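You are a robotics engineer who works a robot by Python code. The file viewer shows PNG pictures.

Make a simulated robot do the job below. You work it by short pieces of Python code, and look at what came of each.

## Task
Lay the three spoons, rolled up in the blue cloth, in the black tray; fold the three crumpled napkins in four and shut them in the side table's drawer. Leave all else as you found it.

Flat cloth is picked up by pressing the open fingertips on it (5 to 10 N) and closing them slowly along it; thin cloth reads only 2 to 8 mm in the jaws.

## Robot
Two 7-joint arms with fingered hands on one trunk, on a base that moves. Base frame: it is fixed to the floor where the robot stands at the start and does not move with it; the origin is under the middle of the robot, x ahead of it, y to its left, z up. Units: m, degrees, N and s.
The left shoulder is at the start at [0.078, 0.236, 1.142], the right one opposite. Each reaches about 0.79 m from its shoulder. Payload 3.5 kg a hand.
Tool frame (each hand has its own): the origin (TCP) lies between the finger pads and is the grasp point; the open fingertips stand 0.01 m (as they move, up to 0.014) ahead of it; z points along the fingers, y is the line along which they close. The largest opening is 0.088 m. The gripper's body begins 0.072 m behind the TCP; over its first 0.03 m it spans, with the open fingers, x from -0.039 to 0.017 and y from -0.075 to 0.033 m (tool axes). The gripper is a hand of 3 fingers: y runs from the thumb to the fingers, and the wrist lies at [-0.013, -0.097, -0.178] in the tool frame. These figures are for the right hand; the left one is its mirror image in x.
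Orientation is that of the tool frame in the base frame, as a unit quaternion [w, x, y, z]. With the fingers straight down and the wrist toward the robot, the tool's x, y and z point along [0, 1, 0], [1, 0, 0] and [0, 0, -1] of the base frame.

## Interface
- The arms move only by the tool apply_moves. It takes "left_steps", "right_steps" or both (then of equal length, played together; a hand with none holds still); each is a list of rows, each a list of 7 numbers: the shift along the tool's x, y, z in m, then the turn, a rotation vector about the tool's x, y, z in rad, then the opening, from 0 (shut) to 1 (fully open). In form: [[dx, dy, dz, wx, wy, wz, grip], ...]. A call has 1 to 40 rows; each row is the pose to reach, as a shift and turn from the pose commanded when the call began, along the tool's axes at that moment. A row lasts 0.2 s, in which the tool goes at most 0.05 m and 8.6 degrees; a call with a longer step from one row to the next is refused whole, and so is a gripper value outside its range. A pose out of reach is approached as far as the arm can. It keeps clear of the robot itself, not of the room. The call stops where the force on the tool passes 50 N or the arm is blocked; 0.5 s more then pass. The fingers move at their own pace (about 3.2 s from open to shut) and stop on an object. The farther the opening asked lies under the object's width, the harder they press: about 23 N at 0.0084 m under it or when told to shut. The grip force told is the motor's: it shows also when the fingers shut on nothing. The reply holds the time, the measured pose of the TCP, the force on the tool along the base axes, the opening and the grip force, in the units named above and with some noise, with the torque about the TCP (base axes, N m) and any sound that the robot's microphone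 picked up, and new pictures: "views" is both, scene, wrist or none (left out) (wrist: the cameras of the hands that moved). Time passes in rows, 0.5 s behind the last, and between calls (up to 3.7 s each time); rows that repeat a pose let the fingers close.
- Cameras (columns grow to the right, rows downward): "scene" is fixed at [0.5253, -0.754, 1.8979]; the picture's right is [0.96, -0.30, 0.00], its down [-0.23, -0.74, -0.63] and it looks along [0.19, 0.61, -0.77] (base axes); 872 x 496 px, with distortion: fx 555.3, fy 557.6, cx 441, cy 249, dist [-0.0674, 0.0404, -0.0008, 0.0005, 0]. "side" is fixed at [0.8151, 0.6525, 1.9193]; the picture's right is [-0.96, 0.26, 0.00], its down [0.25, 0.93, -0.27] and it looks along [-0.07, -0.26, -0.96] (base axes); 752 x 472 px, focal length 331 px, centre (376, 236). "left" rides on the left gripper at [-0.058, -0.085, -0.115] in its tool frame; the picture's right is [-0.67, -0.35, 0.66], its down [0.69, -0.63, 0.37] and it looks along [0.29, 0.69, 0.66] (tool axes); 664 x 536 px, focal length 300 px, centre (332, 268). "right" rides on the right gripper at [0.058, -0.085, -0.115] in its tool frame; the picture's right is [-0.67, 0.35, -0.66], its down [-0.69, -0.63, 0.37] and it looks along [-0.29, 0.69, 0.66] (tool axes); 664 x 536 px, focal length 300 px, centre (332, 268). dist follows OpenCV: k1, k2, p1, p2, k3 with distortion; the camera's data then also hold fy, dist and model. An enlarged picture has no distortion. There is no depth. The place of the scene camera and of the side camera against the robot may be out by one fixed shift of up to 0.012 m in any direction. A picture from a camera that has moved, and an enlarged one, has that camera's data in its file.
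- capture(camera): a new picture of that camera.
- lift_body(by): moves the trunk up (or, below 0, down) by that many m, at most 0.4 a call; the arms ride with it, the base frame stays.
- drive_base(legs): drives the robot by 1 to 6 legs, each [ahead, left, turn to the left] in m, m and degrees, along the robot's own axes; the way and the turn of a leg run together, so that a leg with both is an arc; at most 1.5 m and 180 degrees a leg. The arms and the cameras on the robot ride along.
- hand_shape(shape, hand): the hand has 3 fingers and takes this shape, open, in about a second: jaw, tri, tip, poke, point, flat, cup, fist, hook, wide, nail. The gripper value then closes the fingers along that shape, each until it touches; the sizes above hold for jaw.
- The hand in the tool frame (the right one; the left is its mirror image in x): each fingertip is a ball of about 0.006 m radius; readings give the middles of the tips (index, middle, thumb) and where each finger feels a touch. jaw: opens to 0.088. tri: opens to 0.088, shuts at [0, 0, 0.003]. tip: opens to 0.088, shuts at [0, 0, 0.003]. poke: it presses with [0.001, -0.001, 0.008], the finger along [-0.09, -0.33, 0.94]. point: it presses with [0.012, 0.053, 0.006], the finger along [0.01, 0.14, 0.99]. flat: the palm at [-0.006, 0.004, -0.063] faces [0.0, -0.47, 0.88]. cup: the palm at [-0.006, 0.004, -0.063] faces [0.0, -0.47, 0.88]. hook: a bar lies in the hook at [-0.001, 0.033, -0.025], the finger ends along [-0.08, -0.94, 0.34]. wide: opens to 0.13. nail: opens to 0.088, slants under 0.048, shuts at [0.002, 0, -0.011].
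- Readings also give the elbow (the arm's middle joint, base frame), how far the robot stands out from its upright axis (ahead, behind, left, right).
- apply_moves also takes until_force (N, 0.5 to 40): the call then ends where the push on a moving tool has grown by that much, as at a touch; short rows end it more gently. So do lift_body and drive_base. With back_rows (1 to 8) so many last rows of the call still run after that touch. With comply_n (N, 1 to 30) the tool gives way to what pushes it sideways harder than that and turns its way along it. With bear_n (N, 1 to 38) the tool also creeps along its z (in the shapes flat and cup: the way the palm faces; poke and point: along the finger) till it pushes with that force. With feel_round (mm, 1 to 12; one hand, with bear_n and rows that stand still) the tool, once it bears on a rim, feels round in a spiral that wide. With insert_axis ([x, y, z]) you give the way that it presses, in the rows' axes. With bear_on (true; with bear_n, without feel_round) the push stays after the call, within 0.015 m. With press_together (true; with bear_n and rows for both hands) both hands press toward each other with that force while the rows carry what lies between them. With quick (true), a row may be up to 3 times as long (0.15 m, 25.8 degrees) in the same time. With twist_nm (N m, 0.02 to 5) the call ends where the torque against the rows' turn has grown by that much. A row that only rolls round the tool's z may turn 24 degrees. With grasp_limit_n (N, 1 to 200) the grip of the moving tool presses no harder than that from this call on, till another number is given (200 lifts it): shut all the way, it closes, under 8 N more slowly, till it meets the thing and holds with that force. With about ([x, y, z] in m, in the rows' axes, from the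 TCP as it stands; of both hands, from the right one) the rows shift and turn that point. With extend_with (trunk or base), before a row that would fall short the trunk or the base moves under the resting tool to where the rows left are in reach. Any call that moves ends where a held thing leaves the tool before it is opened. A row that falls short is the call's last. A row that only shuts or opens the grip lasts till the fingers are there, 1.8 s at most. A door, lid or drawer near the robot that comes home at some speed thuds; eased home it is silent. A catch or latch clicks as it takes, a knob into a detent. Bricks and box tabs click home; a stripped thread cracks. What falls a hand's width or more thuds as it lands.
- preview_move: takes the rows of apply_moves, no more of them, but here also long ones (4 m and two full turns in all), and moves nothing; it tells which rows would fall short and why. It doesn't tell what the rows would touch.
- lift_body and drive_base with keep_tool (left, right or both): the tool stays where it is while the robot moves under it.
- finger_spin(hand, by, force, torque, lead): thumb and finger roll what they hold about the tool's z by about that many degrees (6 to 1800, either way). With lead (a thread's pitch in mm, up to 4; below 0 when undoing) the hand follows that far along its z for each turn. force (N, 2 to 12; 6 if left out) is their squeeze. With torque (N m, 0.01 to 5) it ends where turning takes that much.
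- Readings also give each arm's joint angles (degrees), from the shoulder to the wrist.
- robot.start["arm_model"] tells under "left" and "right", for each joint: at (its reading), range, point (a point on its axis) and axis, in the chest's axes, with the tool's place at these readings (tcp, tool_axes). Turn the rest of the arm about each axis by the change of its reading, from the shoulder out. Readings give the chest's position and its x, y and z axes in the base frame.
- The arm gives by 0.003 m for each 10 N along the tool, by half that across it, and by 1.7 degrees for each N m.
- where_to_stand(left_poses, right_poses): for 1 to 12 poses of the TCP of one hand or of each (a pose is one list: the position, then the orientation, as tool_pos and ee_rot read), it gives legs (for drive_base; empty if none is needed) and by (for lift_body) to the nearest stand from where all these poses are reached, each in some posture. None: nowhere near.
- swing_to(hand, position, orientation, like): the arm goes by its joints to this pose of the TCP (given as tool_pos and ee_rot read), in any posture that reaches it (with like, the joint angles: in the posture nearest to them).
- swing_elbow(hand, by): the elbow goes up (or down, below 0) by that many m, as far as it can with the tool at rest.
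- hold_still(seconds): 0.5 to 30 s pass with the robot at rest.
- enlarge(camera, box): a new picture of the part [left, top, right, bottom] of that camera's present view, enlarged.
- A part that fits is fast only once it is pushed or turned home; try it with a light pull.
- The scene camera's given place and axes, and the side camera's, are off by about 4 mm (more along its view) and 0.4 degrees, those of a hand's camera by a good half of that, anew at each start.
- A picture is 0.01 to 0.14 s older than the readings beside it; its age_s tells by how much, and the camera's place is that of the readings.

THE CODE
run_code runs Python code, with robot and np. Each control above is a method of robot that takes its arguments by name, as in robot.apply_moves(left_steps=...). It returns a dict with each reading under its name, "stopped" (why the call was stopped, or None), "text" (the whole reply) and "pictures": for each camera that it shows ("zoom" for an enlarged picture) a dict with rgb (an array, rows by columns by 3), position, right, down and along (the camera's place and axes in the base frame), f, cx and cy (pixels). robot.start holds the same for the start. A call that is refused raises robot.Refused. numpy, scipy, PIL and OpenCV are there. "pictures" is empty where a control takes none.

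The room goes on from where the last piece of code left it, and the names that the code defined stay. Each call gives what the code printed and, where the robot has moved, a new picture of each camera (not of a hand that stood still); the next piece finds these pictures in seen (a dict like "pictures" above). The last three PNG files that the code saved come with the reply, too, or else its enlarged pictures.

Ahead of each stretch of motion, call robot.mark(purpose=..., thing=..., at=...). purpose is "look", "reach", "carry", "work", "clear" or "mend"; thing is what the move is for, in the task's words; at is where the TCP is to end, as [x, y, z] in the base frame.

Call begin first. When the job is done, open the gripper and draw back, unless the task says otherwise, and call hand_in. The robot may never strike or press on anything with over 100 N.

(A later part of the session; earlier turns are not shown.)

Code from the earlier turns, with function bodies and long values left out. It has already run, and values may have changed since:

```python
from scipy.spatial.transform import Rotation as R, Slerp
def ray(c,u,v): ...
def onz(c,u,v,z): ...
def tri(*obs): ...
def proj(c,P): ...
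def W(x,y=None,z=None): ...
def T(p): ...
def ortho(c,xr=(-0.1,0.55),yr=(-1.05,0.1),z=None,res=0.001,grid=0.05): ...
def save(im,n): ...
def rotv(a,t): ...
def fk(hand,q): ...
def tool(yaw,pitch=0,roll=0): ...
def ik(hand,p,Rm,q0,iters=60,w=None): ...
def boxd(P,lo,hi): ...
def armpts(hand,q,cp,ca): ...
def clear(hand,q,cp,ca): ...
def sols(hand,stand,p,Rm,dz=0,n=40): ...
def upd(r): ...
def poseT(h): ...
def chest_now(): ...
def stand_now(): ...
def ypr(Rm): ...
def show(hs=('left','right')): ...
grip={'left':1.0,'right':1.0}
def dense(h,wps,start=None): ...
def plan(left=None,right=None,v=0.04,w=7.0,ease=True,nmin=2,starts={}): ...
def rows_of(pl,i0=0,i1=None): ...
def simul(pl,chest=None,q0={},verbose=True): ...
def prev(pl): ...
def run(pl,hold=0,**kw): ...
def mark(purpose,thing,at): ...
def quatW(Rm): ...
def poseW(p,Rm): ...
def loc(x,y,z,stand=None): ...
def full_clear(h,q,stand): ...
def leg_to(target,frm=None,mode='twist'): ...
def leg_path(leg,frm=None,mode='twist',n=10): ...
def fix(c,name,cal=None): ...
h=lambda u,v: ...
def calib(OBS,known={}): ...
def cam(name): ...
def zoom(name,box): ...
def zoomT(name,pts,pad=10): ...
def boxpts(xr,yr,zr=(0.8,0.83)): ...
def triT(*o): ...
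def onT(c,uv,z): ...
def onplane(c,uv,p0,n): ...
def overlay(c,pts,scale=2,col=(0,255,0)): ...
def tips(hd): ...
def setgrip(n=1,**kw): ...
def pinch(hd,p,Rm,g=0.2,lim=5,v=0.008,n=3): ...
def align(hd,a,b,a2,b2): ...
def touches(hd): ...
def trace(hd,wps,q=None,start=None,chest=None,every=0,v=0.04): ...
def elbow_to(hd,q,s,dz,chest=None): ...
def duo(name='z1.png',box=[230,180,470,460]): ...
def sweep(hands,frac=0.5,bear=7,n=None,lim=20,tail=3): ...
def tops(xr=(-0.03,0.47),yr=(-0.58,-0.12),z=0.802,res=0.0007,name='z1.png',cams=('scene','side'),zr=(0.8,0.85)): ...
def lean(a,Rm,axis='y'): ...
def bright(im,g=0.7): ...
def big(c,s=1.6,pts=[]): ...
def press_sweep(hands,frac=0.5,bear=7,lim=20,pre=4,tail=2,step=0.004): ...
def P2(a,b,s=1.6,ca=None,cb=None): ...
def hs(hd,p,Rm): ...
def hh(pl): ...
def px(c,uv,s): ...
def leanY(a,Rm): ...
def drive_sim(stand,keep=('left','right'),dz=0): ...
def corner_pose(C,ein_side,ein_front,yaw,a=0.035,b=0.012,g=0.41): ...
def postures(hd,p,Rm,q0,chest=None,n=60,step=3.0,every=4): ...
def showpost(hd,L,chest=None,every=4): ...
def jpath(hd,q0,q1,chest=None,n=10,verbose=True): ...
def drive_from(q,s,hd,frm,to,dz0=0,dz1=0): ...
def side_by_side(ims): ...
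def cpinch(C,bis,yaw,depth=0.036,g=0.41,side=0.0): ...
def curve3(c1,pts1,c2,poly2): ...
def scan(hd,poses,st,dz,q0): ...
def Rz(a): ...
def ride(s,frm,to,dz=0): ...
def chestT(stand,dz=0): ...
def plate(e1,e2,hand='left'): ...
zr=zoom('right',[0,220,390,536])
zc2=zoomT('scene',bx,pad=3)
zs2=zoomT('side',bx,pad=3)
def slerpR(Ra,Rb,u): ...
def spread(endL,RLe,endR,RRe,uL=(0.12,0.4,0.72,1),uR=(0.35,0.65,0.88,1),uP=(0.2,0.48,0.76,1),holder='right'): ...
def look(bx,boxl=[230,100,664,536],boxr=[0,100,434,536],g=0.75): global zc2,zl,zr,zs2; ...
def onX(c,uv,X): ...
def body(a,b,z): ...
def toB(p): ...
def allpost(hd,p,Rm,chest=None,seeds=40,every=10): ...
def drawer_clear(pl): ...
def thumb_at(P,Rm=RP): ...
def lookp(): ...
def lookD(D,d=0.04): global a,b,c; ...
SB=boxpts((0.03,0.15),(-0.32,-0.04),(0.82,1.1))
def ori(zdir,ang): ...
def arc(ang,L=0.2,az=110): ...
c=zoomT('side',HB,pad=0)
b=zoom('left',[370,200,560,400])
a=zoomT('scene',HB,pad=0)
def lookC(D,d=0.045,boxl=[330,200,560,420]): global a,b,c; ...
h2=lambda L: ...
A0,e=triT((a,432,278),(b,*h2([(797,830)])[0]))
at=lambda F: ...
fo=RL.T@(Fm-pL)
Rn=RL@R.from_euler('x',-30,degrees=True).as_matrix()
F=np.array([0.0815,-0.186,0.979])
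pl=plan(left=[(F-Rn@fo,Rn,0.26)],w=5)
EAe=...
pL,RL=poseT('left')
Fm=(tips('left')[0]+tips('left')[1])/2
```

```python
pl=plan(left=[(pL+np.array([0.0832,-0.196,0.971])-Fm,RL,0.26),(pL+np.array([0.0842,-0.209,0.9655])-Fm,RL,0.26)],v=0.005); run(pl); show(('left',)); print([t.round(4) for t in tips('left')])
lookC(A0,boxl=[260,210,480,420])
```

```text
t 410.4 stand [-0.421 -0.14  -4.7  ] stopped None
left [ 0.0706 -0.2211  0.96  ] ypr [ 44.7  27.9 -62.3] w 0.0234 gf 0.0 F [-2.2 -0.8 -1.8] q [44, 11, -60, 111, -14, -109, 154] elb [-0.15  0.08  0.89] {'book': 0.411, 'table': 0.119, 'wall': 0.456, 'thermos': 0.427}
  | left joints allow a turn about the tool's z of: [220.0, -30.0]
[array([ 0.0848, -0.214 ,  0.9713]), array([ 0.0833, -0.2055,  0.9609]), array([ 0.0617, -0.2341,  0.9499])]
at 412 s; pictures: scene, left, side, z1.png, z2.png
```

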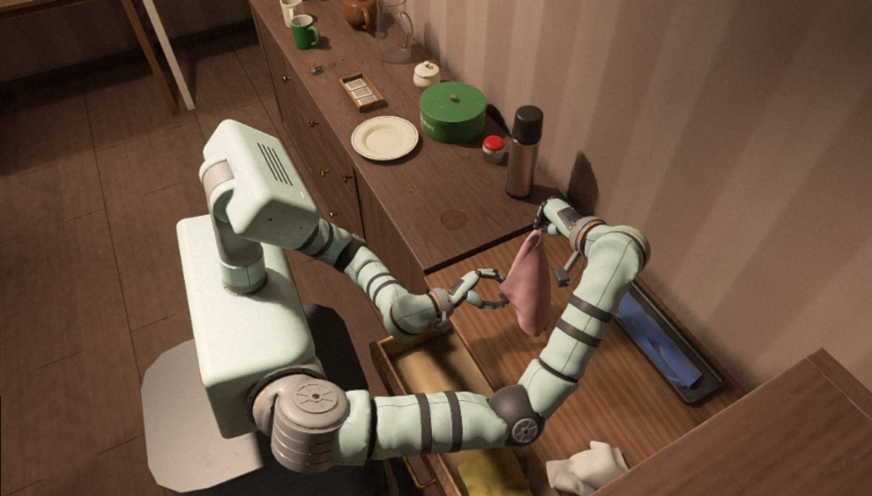

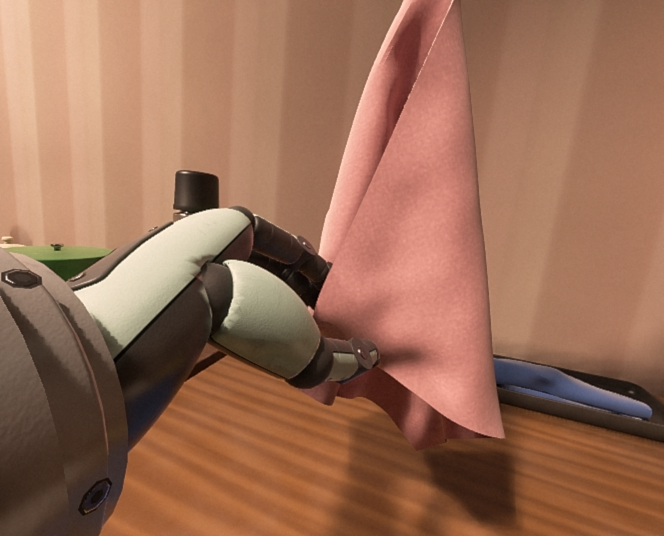

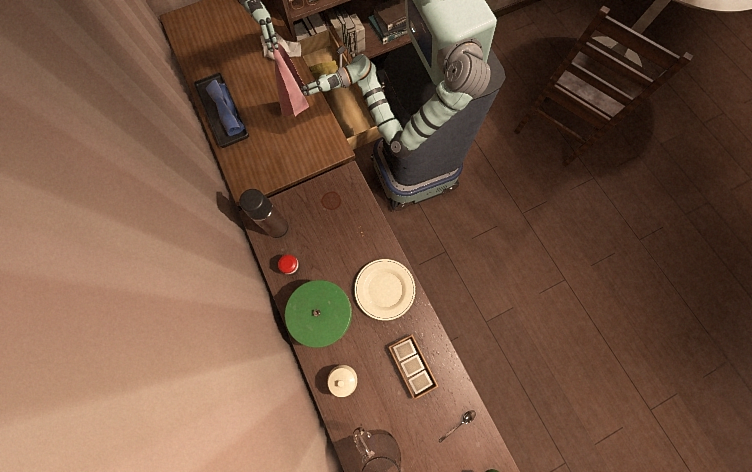

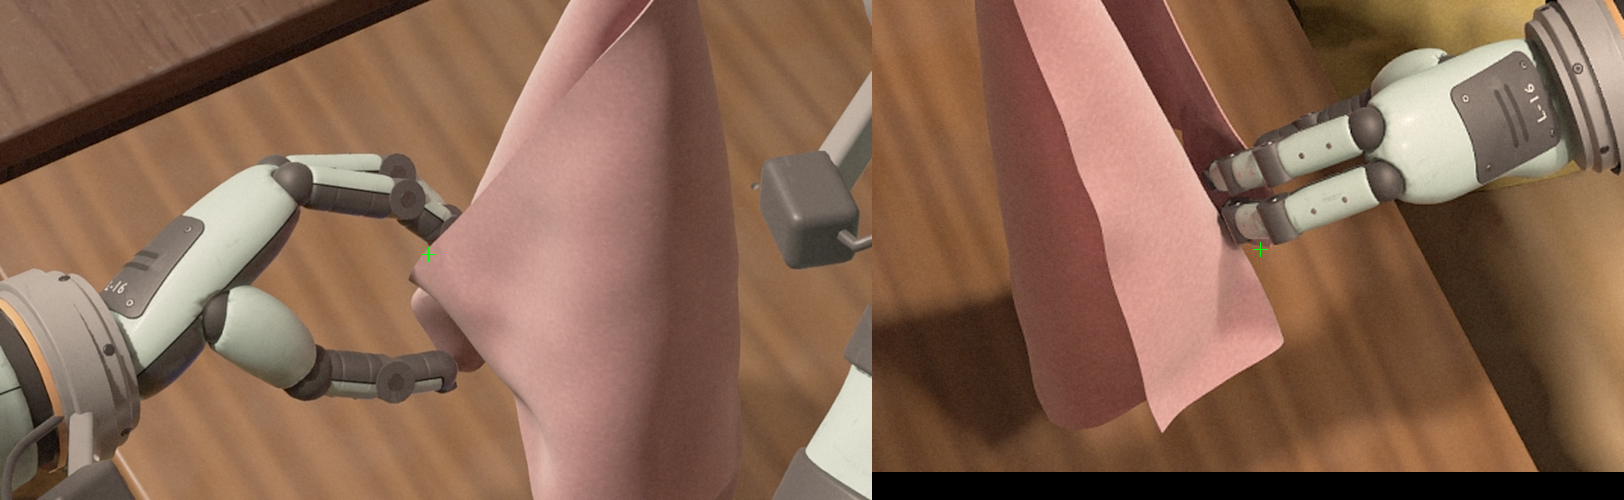

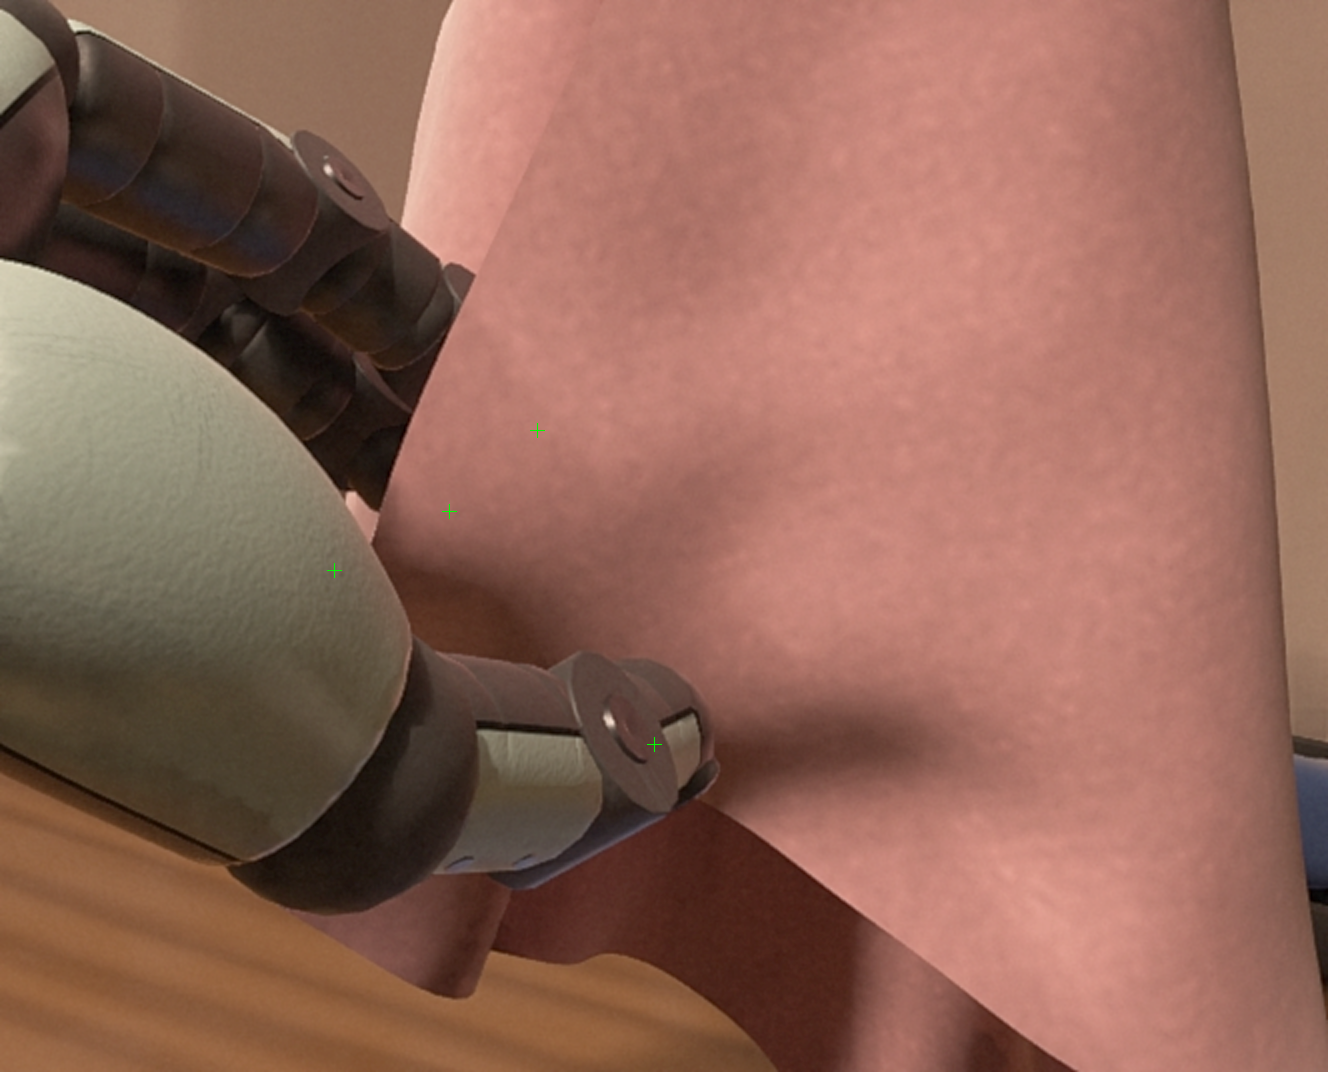

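```python
m=4; rw=[[0.002*i/m,0.0095*i/m,0.003*i/m,0,0,0,0.26*(1-i/m)] for i in range(1,m+1)]; rw+=[rw[-1]]*3
upd(robot.apply_moves(left_steps=rw,grasp_limit_n=13)); grip['left']=0; show()
lookC(A0,boxl=[260,210,480,420]); print(np.linalg.norm(poseT('left')[0]-poseT('right')[0]))
```

```text
t 413.7 stand [-0.421 -0.14  -4.7  ] stopped None
left [ 0.0787 -0.2146  0.9612] ypr [ 44.7  27.9 -62.2] w 0.0 gf 13.0 F [-0.9 -2.  -2.7] q [44, 12, -58, 111, -14, -108, 153] elb [-0.15  0.09  0.89] {'book': 0.418, 'table': 0.117, 'wall': 0.448, 'thermos': 0.422}
right [ 0.125  -0.2275  1.1476] ypr [87.9 30.1 -0.2] w 0.0 gf 13.3 F [ 0.5 -0.4 -1.8] q [78, 33, -15, 73, 137, -102, -10] elb [-0.09 -0.48  1.08] {'book': 0.152, 'table': 0.233, 'wall': 0.296, 'thermos': 0.453}
  | left joints allow a turn about the tool's z of: [220.0, -40.0]
0.19249366223333164
at 415 s; pictures: scene, left, side, z1.png, z2.png
```

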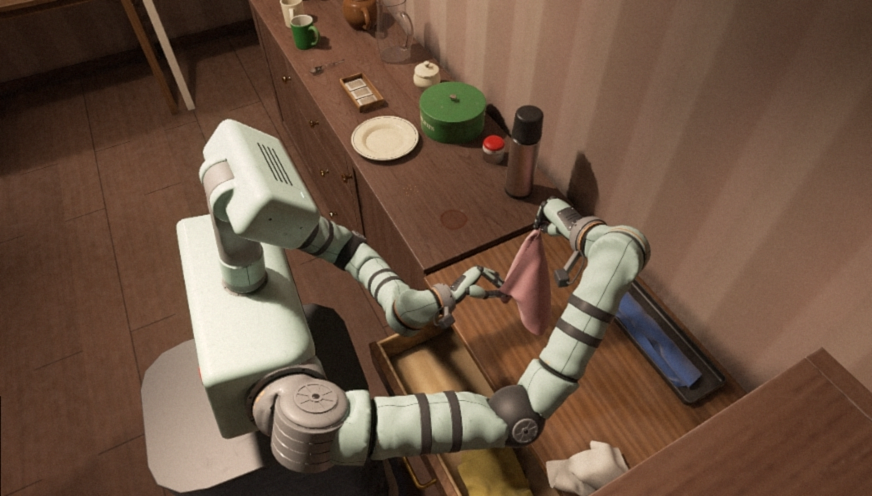

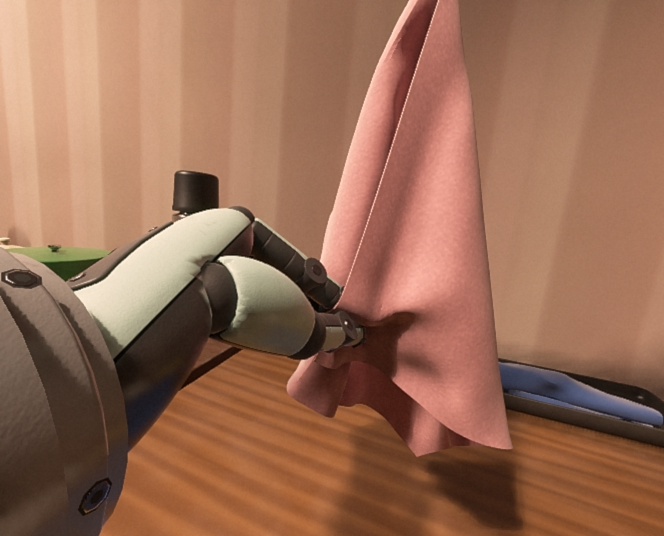

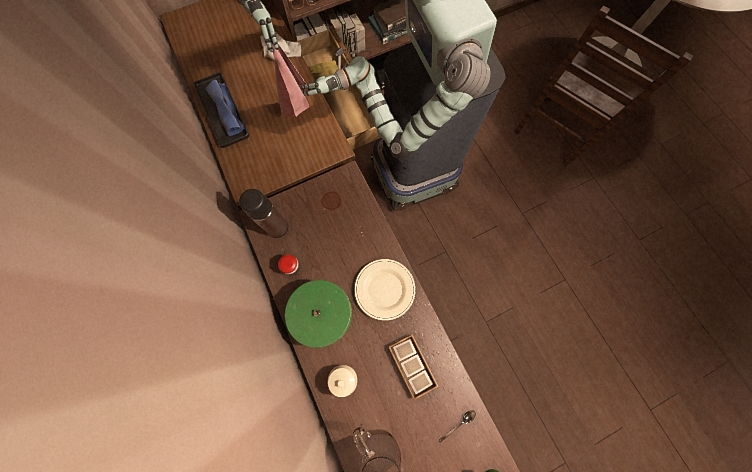

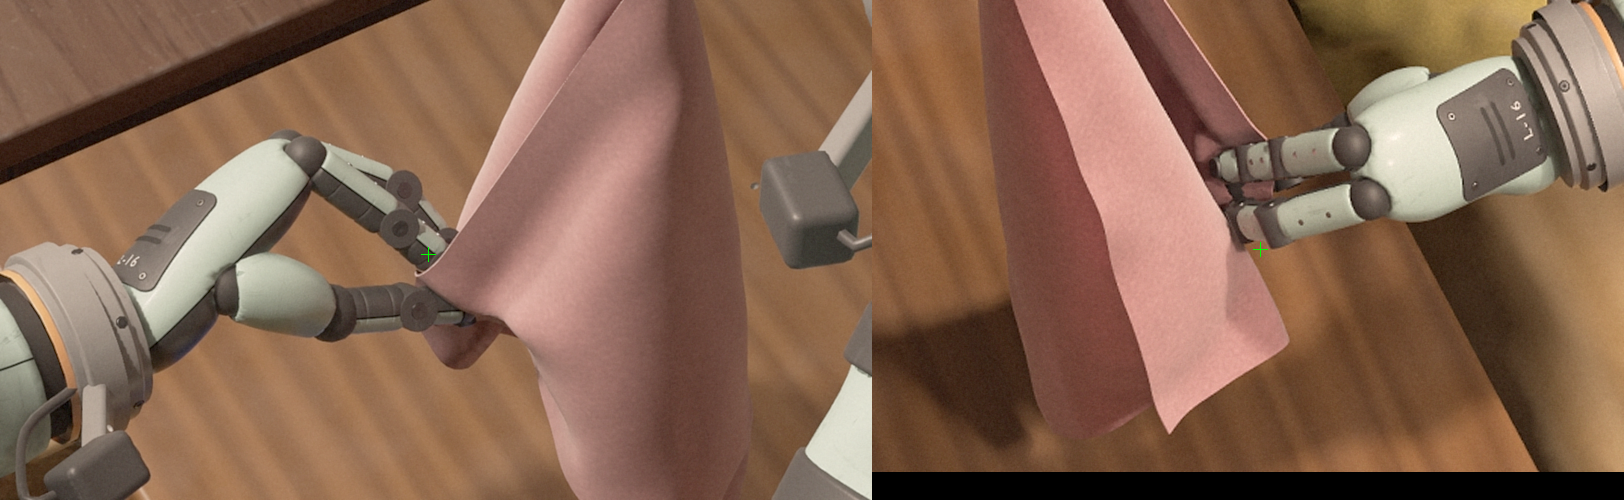

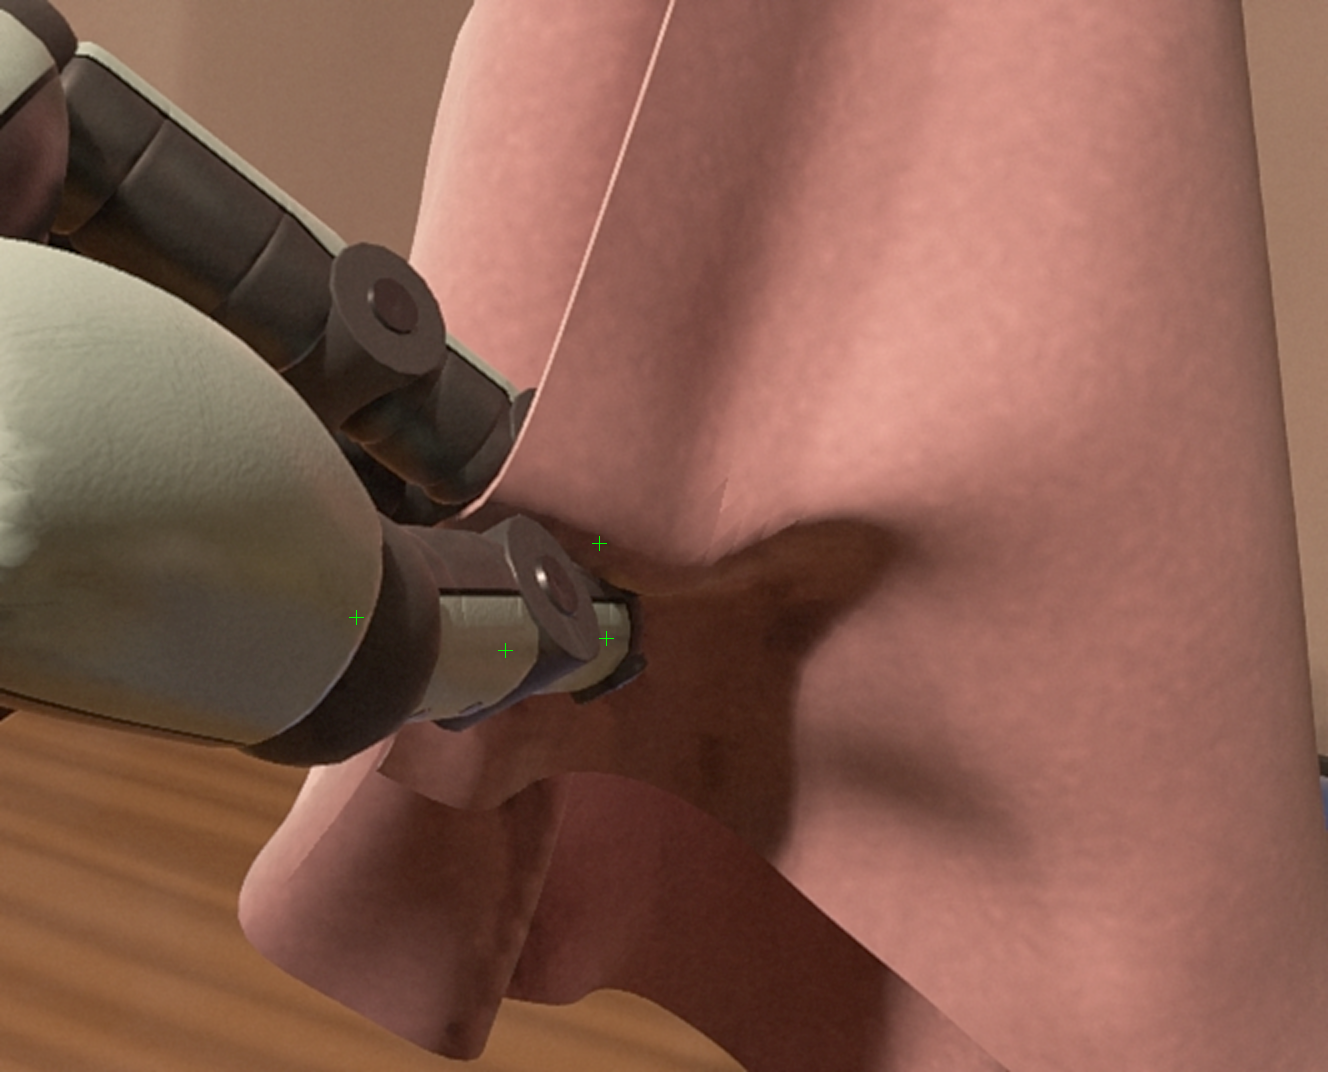

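```python
eL=np.array([0.075,-0.082,1.088]); eR=np.array([0.075,-0.279,1.088])
wl,wr=spread(eL,tool(-15,26),eR,tool(15,26),uL=(0.25,0.5,0.76,1),uR=(0.3,0.58,0.82,1),uP=(0.25,0.5,0.76,1),holder='right')
for i,dz in enumerate((0.012,0.02,0.015,0)):
    wl[i]=(wl[i][0]+[0,0,dz],)+wl[i][1:]; wr[i]=(wr[i][0]+[0,0,dz],)+wr[i][1:]
pl=plan(left=wl,right=wr,v=0.03); simul(pl); hh(pl); print(np.linalg.norm(pl['left'][0]-pl['right'][0],axis=1).round(3))
```

```text
left rows 13 bad [] {'book': 0.416, 'table': 0.115, 'wall': 0.424, 'thermos': 0.34} q end [  66.   43.  -31.  134.   73. -126.  102.] elb [-0.07  0.21  1.04] max dq 10.0
right rows 13 bad [] {'book': 0.06, 'table': 0.221, 'wall': 0.293, 'thermos': 0.452} q end [  65.   51.  -30.  131.   70. -102.   85.] elb [-0.15 -0.57  1.06] max dq 10.0
hand-hand 0.107 lowest body {'left': 0.929, 'right': 1.081}
[0.192 0.193 0.193 0.193 0.193 0.194 0.194 0.195 0.195 0.197 0.196 0.194 0.195 0.197]
at 415 s; pictures: none, as the robot has not moved
```

```python
mark('work','pink napkin',eL)
run(pl); show()
look(SB,boxl=[250,150,664,536],boxr=[0,150,414,536],g=0.65)
```

```text
t 418.1 stand [-0.421 -0.14  -4.7  ] stopped None
left [ 0.075  -0.0816  1.0877] ypr [-15.   25.9   0. ] w 0.0 gf 13.1 F [-2.1 -0.3 -3.5] q [66, 44, -31, 135, 74, -126, 104] elb [-0.07  0.21  1.05] {'book': 0.562, 'table': 0.194, 'wall': 0.428, 'thermos': 0.342}
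right [ 0.0751 -0.2787  1.0886] ypr [15.1 26.   0. ] w 0.0 gf 12.8 F [ 0.1 -3.  -1.8] q [64, 50, -28, 131, 71, -104, 84] elb [-0.15 -0.57  1.06] {'book': 0.067, 'table': 0.233, 'wall': 0.377, 'thermos': 0.497}
  | left joints allow a turn about the tool's z of: [320.0, -20.0]
  | right joints allow a turn about the tool's z of: [50.0, -300.0]
at 420 s; pictures: scene, right, left, side, z1.png, z2.png
```

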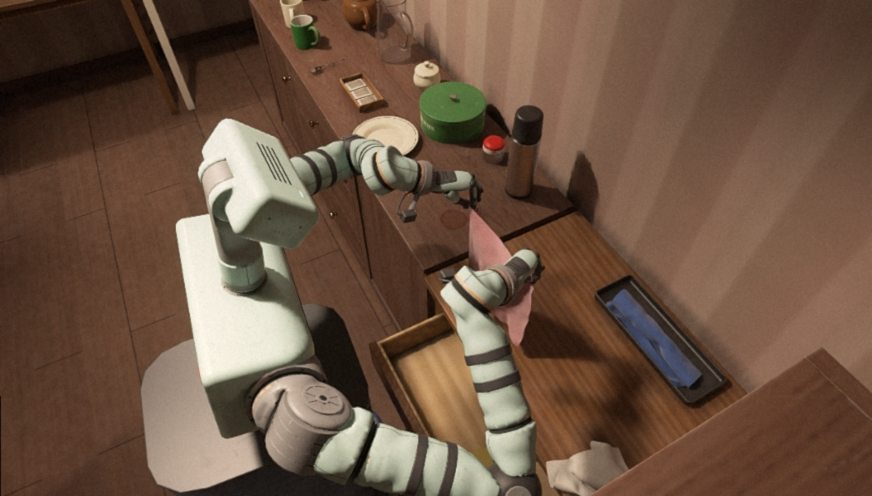

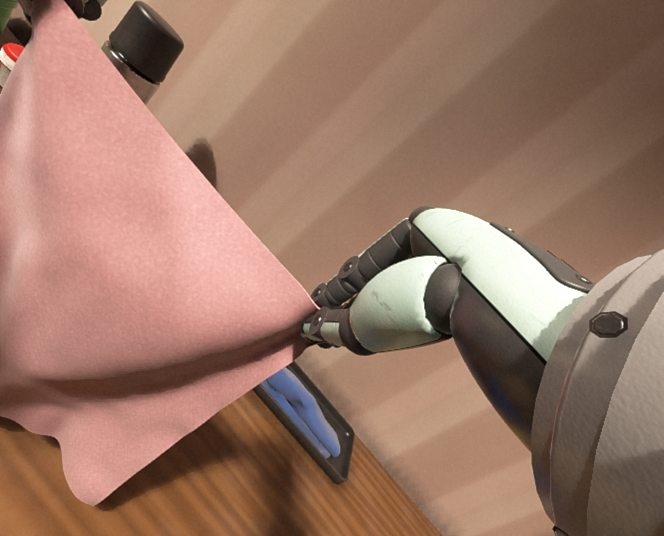

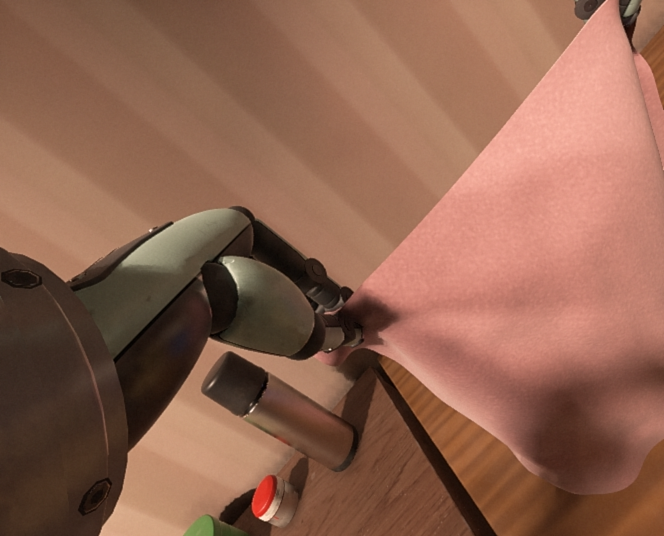

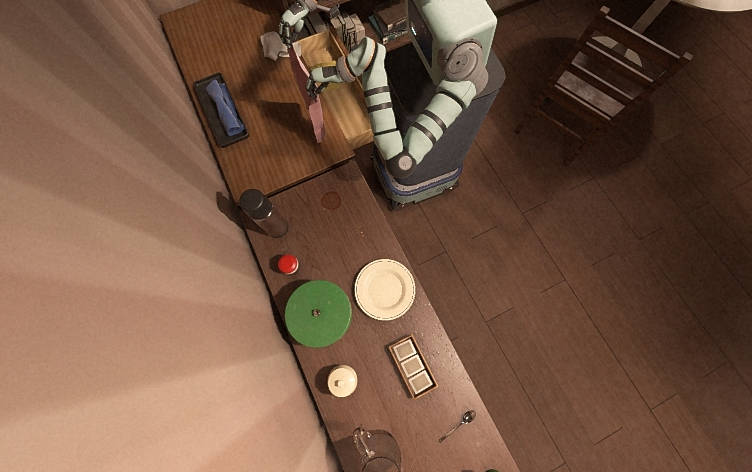

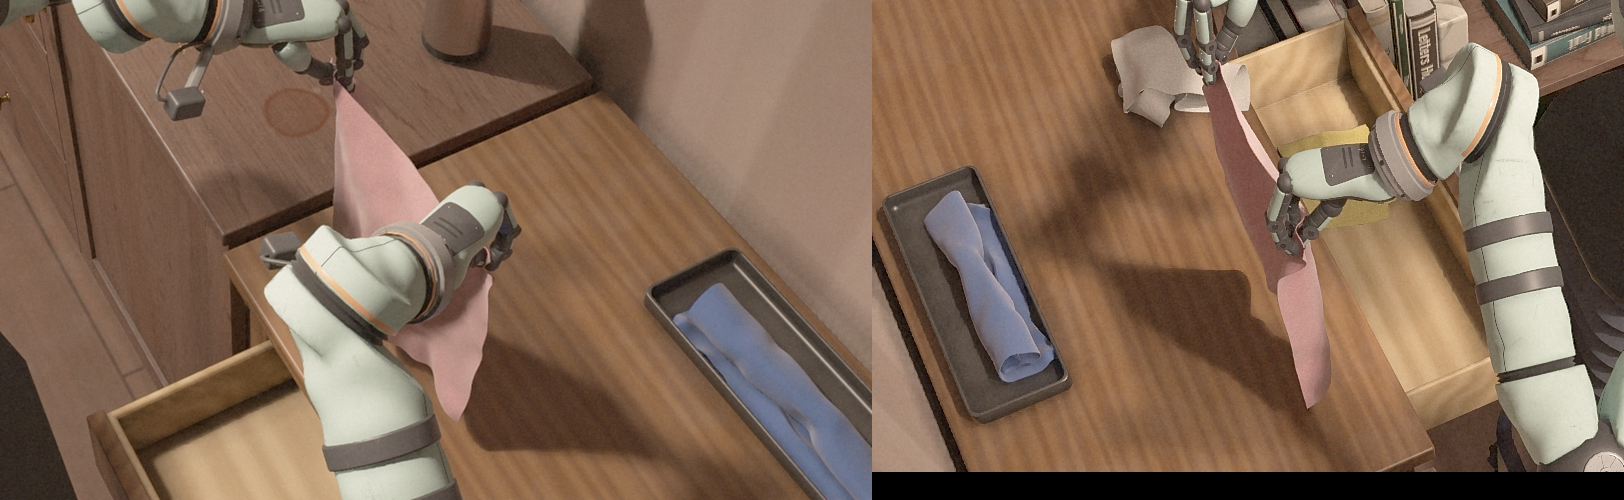

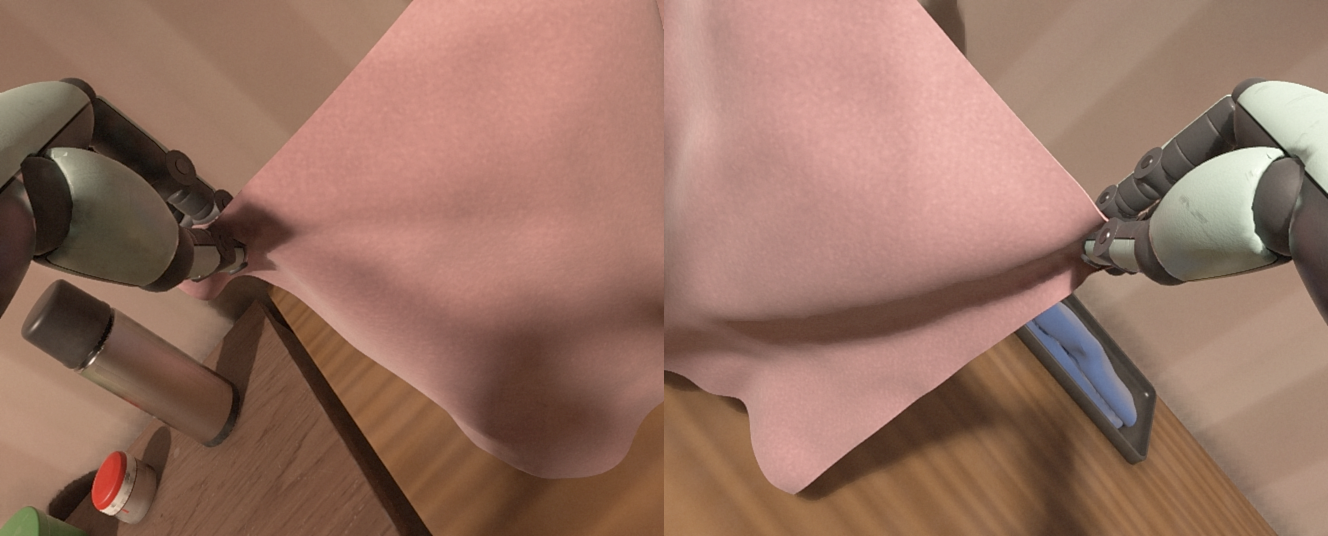

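```python
look(SB,boxl=[250,150,664,536],boxr=[0,150,414,536],g=0.65)
print('right bottom',triT((zc2,460,420),(zr,795-664,494)))
HB=boxpts((0.03,0.13),(-0.14,-0.04),(0.84,0.95))
c=zoomT('side',HB,pad=0); a=zoomT('scene',HB,pad=0); b=zoom('left',[420,330,664,536])
save(side_by_side([bright(c['rgb'],0.7),bright(b['rgb'],0.7)]),'z1.png')
print([onT(zs2,(1308-872,408),z).round(3) for z in (0.85,0.86,0.87,0.88)])
```

```text
right bottom (array([ 0.0792, -0.2884,  0.8495]), [0.0026, 0.0026])
[array([ 0.108, -0.073,  0.85 ]), array([ 0.109, -0.067,  0.86 ]), array([ 0.11 , -0.061,  0.87 ]), array([ 0.111, -0.054,  0.88 ])]
at 420 s; pictures: z2.png, z1.png
```

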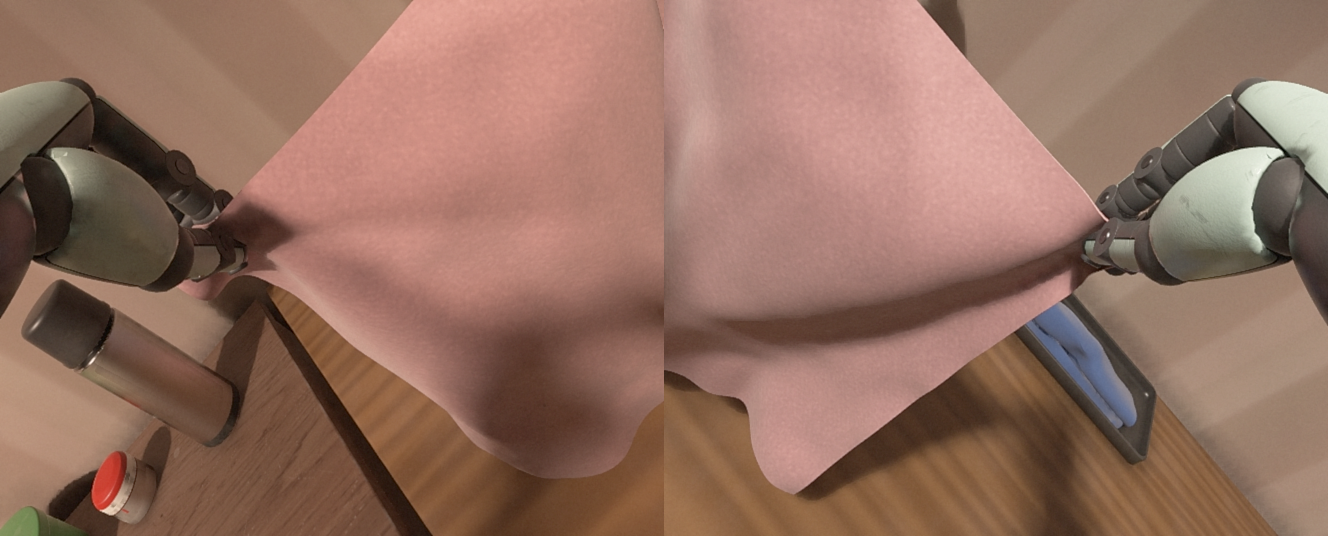

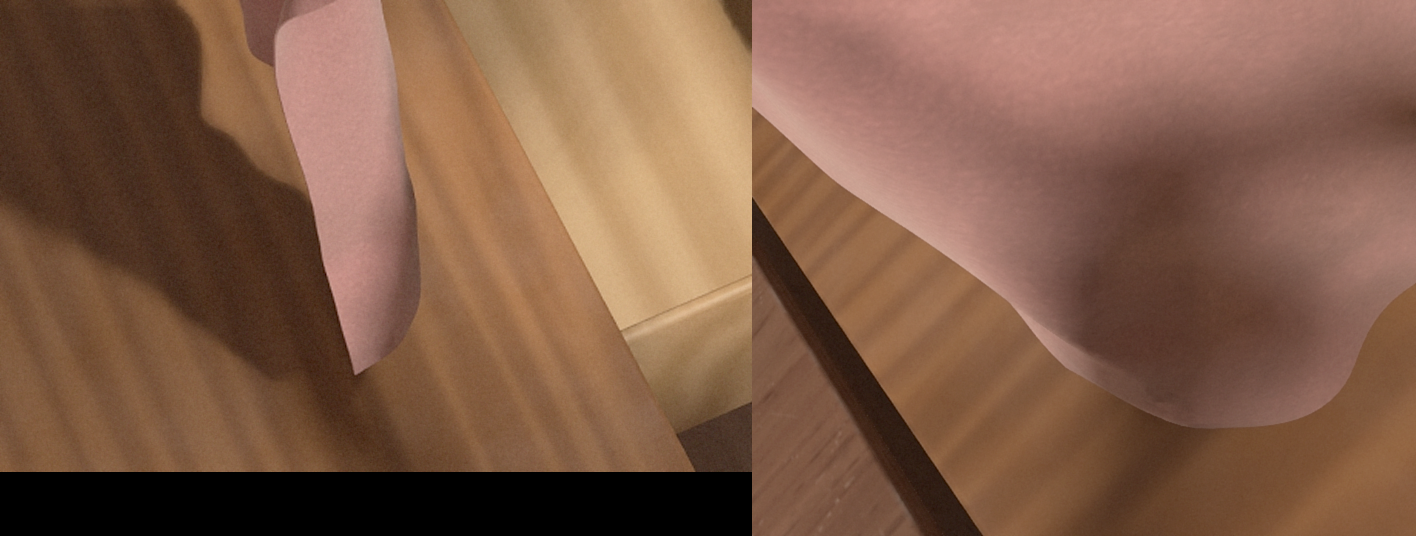

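```python
pL,RL=poseT('left'); pR,RR=poseT('right'); yl,yr=pL[1],pR[1]
path=[(0.055,1.065),(0.058,1.037),(0.105,1.02),(0.155,0.99),(0.205,0.945),(0.243,0.905)]
wl=[(np.array([x,yl,z]),RL,0) for x,z in path]; wr=[(np.array([x,yr,z]),RR,0) for x,z in path]
pl=plan(left=wl,right=wr,v=[0.012,0.012,0.018,0.02,0.022,0.022]); simul(pl); hh(pl); trace('right',wr,every=2)
```

```text
left rows 18 bad [] {'book': 0.56, 'table': 0.123, 'wall': 0.256, 'thermos': 0.198} q end [ 58.  38. -46.  92.  30. -64.  73.] elb [-0.09  0.2   0.99] max dq 6.0
right rows 18 bad [] {'book': 0.059, 'table': 0.123, 'wall': 0.256, 'thermos': 0.397} q end [ 58.  34. -41.  85.  36. -53.  53.] elb [-0.14 -0.51  0.99] max dq 5.0
hand-hand 0.107 lowest body {'left': 0.898, 'right': 0.898}
    0 [  63.   50.  -28.  130.   70. -103.   83.] [-0.15 -0.57  1.05] 0.066
    2 [  56.   49.  -30.  135.   62. -101.   84.] [-0.17 -0.58  1.02] 0.06
    4 [ 55.  45. -33. 121.  52. -87.  72.] [-0.17 -0.56  1.01] 0.076
    6 [ 55.  40. -36. 105.  44. -72.  62.] [-0.16 -0.54  0.99] 0.098
    8 [ 57.  35. -40.  88.  37. -57.  54.] [-0.14 -0.51  0.99] 0.124
right book 0.06 elbow-table 0.151 bad 0 q [ 58.  34. -41.  84.  36. -53.  52.] elb [-0.14 -0.5   0.99]
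at 420 s; pictures: none, as the robot has not moved
```

```python
mark('work','pink napkin',wl[-1][0])
run(pl); show()
FB=boxpts((0.03,0.26),(-0.33,-0.03),(0.8,0.9))
look(FB,boxl=[300,100,664,536],boxr=[0,100,364,536],g=0.7)
```

```text
t 423.6 stand [-0.421 -0.14  -4.7  ] stopped None
left [ 0.2427 -0.0814  0.9051] ypr [-14.9  26.   -0.1] w 0.0 gf 13.5 F [-0.6 -1.1  0. ] q [57, 39, -45, 93, 30, -65, 73] elb [-0.09  0.2   0.99] {'book': 0.579, 'table': 0.125, 'wall': 0.26, 'thermos': 0.199}
right [ 0.2431 -0.2783  0.9046] ypr [15.2 25.9  0. ] w 0.0 gf 13.3 F [-1.1 -2.  -0.8] q [58, 34, -41, 86, 36, -54, 53] elb [-0.14 -0.51  0.98] {'book': 0.128, 'table': 0.126, 'wall': 0.259, 'thermos': 0.396}
  | left joints allow a turn about the tool's z of: [40.0, -120.0]
  | right joints allow a turn about the tool's z of: [130.0, -30.0]
at 424 s; pictures: scene, right, left, side, z1.png, z2.png
```

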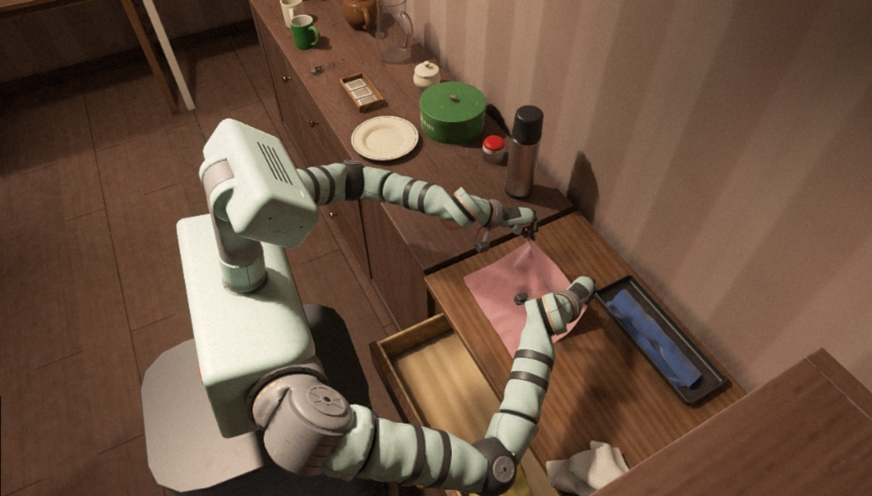

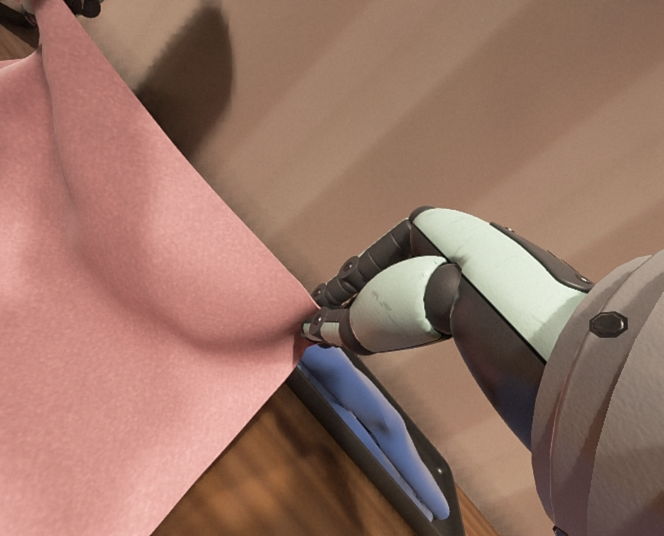

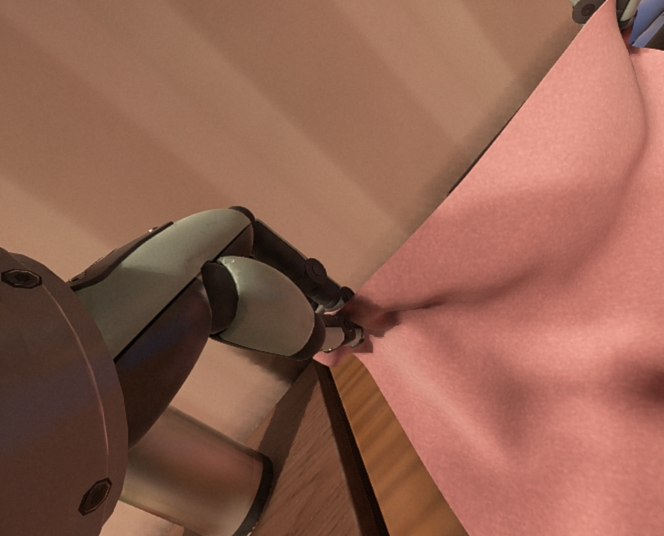

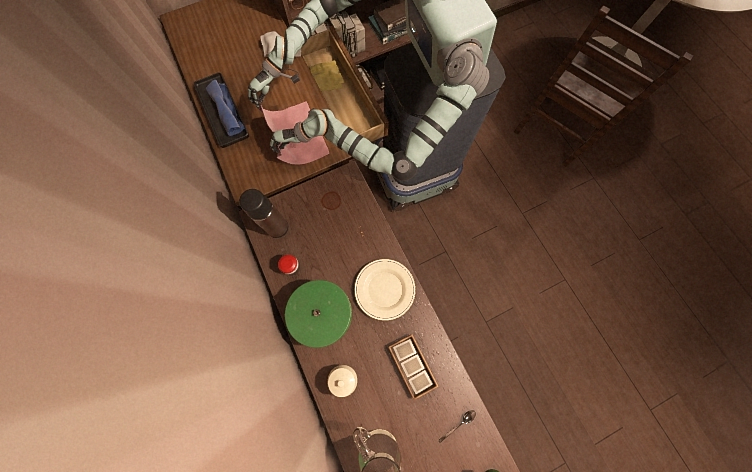

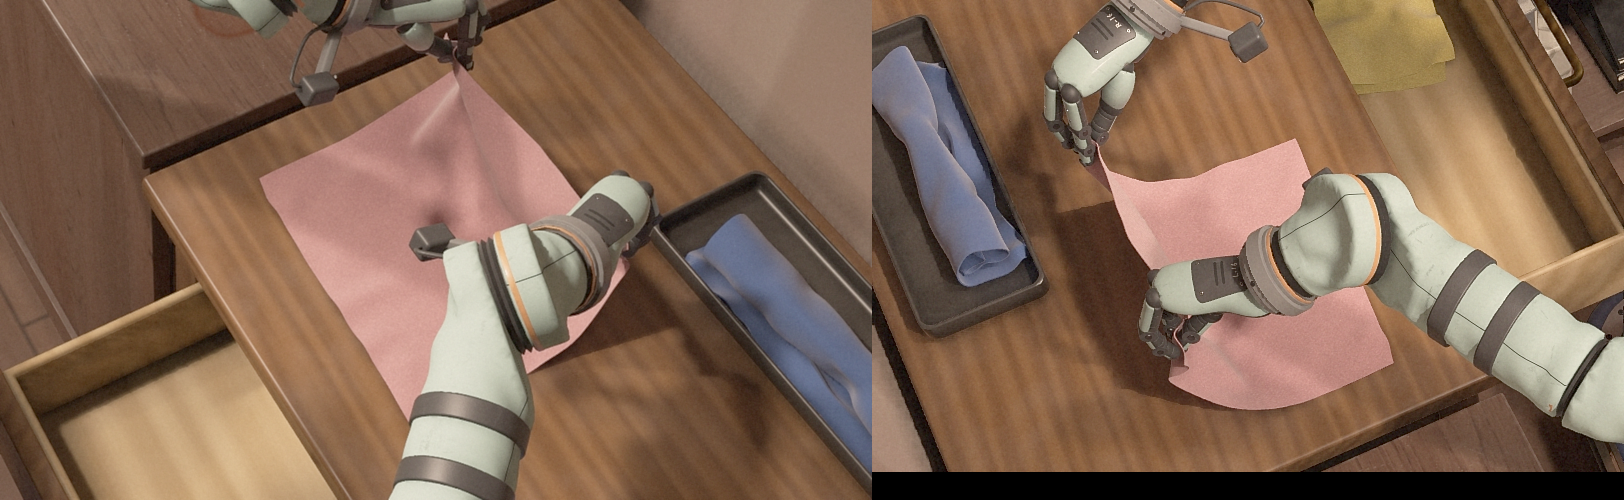

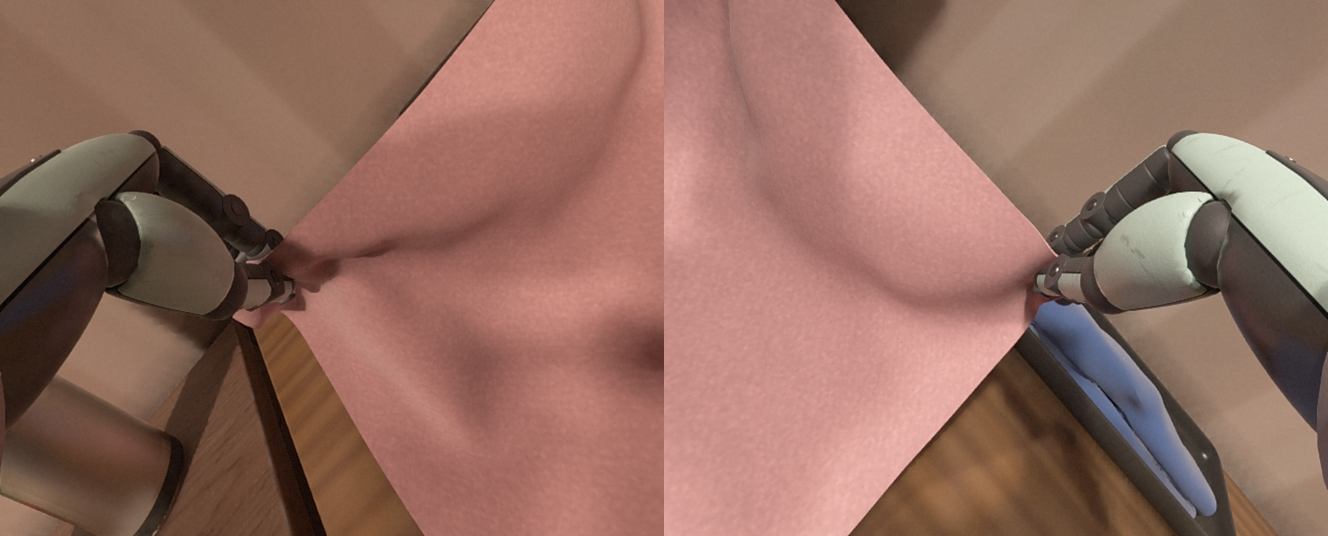

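```python
BL=triT((zc2,260,180),(zs2,1393-872,363)); print('BL',BL)
print('BR',onT(zs2,(1295-872,138),0.802))
print('left tip corner',triT((zc2,447,33),(zs2,1186-872,372)))
print([onT(zs2,(u-872,v),0.803).round(3) for u,v in [(1330,392),(1270,408),(1230,163),(1160,180)]])
duo('z1.png',box=[270,250,430,400])
```

```text
BL (array([ 0.0828, -0.046 ,  0.7995]), [0.0005, 0.0005])
BR [ 0.0696 -0.2963  0.802 ]
left tip corner (array([ 0.2466, -0.0533,  0.9014]), [0.0006, 0.0006])
[array([ 0.144, -0.043,  0.803]), array([ 0.197, -0.052,  0.803]), array([ 0.134, -0.297,  0.803]), array([ 0.198, -0.309,  0.803])]
at 424 s; pictures: z1.png
```

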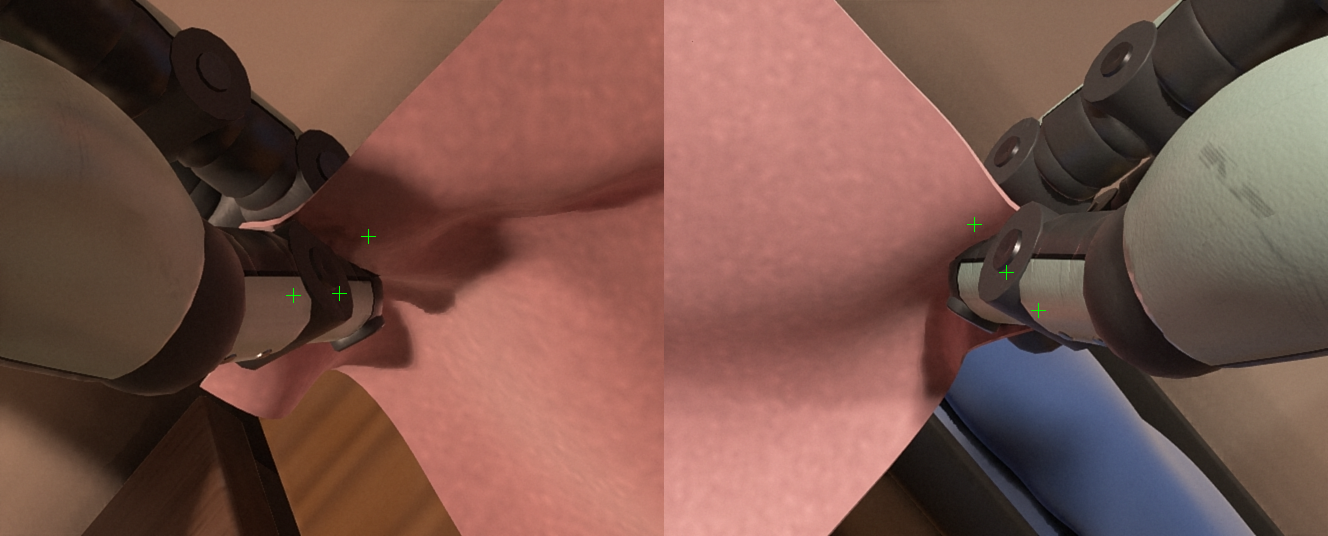

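```python
path=[(0.21,0.915,0.1),(0.16,0.905,0.4),(0.118,0.872,0.75),(0.097,0.835,0.95),(0.092,0.821,1)]
RLe=tool(-17,30); RRe=tool(13,30)
wl=[(np.array([x+0.008*u,-0.0814+0.002*u,z]),slerpR(RL,RLe,u),0) for x,z,u in path]; wr=[(np.array([x-0.008*u,-0.2783-0.0005*u,z]),slerpR(RR,RRe,u),0) for x,z,u in path]
pl=plan(left=wl,right=wr,v=[0.02,0.02,0.018,0.014,0.008]); simul(pl); hh(pl)
mark('work','pink napkin',wl[-1][0])
run(pl); show()
FB=boxpts((0.05,0.22),(-0.32,-0.03),(0.8,0.83))
look(FB,boxl=[270,50,664,450],boxr=[0,50,394,450],g=0.7)
```

```text
left rows 15 bad [] {'book': 0.566, 'table': 0.034, 'wall': 0.256, 'thermos': 0.198} q end [ 34.  40. -51. 116.   5. -69.  87.] elb [-0.18  0.24  0.92] max dq 4.0
right rows 15 bad [] {'book': 0.09, 'table': 0.034, 'wall': 0.256, 'thermos': 0.396} q end [ 27.  37. -41. 115.   7. -59.  69.] elb [-0.27 -0.54  0.9 ] max dq 5.0
hand-hand 0.107 lowest body {'left': 0.811, 'right': 0.811}
t 427.5 stand [-0.421 -0.14  -4.7  ] stopped None
left [ 0.0999 -0.0793  0.8213] ypr [-17.  30.   0.] w 0.0 gf 13.0 F [-0.3 -0.1  0.5] q [34, 41, -52, 116, 5, -70, 88] elb [-0.18  0.25  0.92] {'book': 0.57, 'table': 0.037, 'wall': 0.405, 'thermos': 0.31}
right [ 0.0841 -0.2785  0.821 ] ypr [13.1 29.8 -0.2] w 0.0 gf 13.2 F [-0.7 -1.3  0.1] q [27, 36, -41, 116, 8, -60, 68] elb [-0.28 -0.54  0.9 ] {'book': 0.095, 'table': 0.037, 'wall': 0.405, 'thermos': 0.48}
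  | left joints allow a turn about the tool's z of: [230.0, -70.0]
  | right joints allow a turn about the tool's z of: [60.0, -240.0]
at 428 s; pictures: scene, right, left, side, z1.png, z2.png
```

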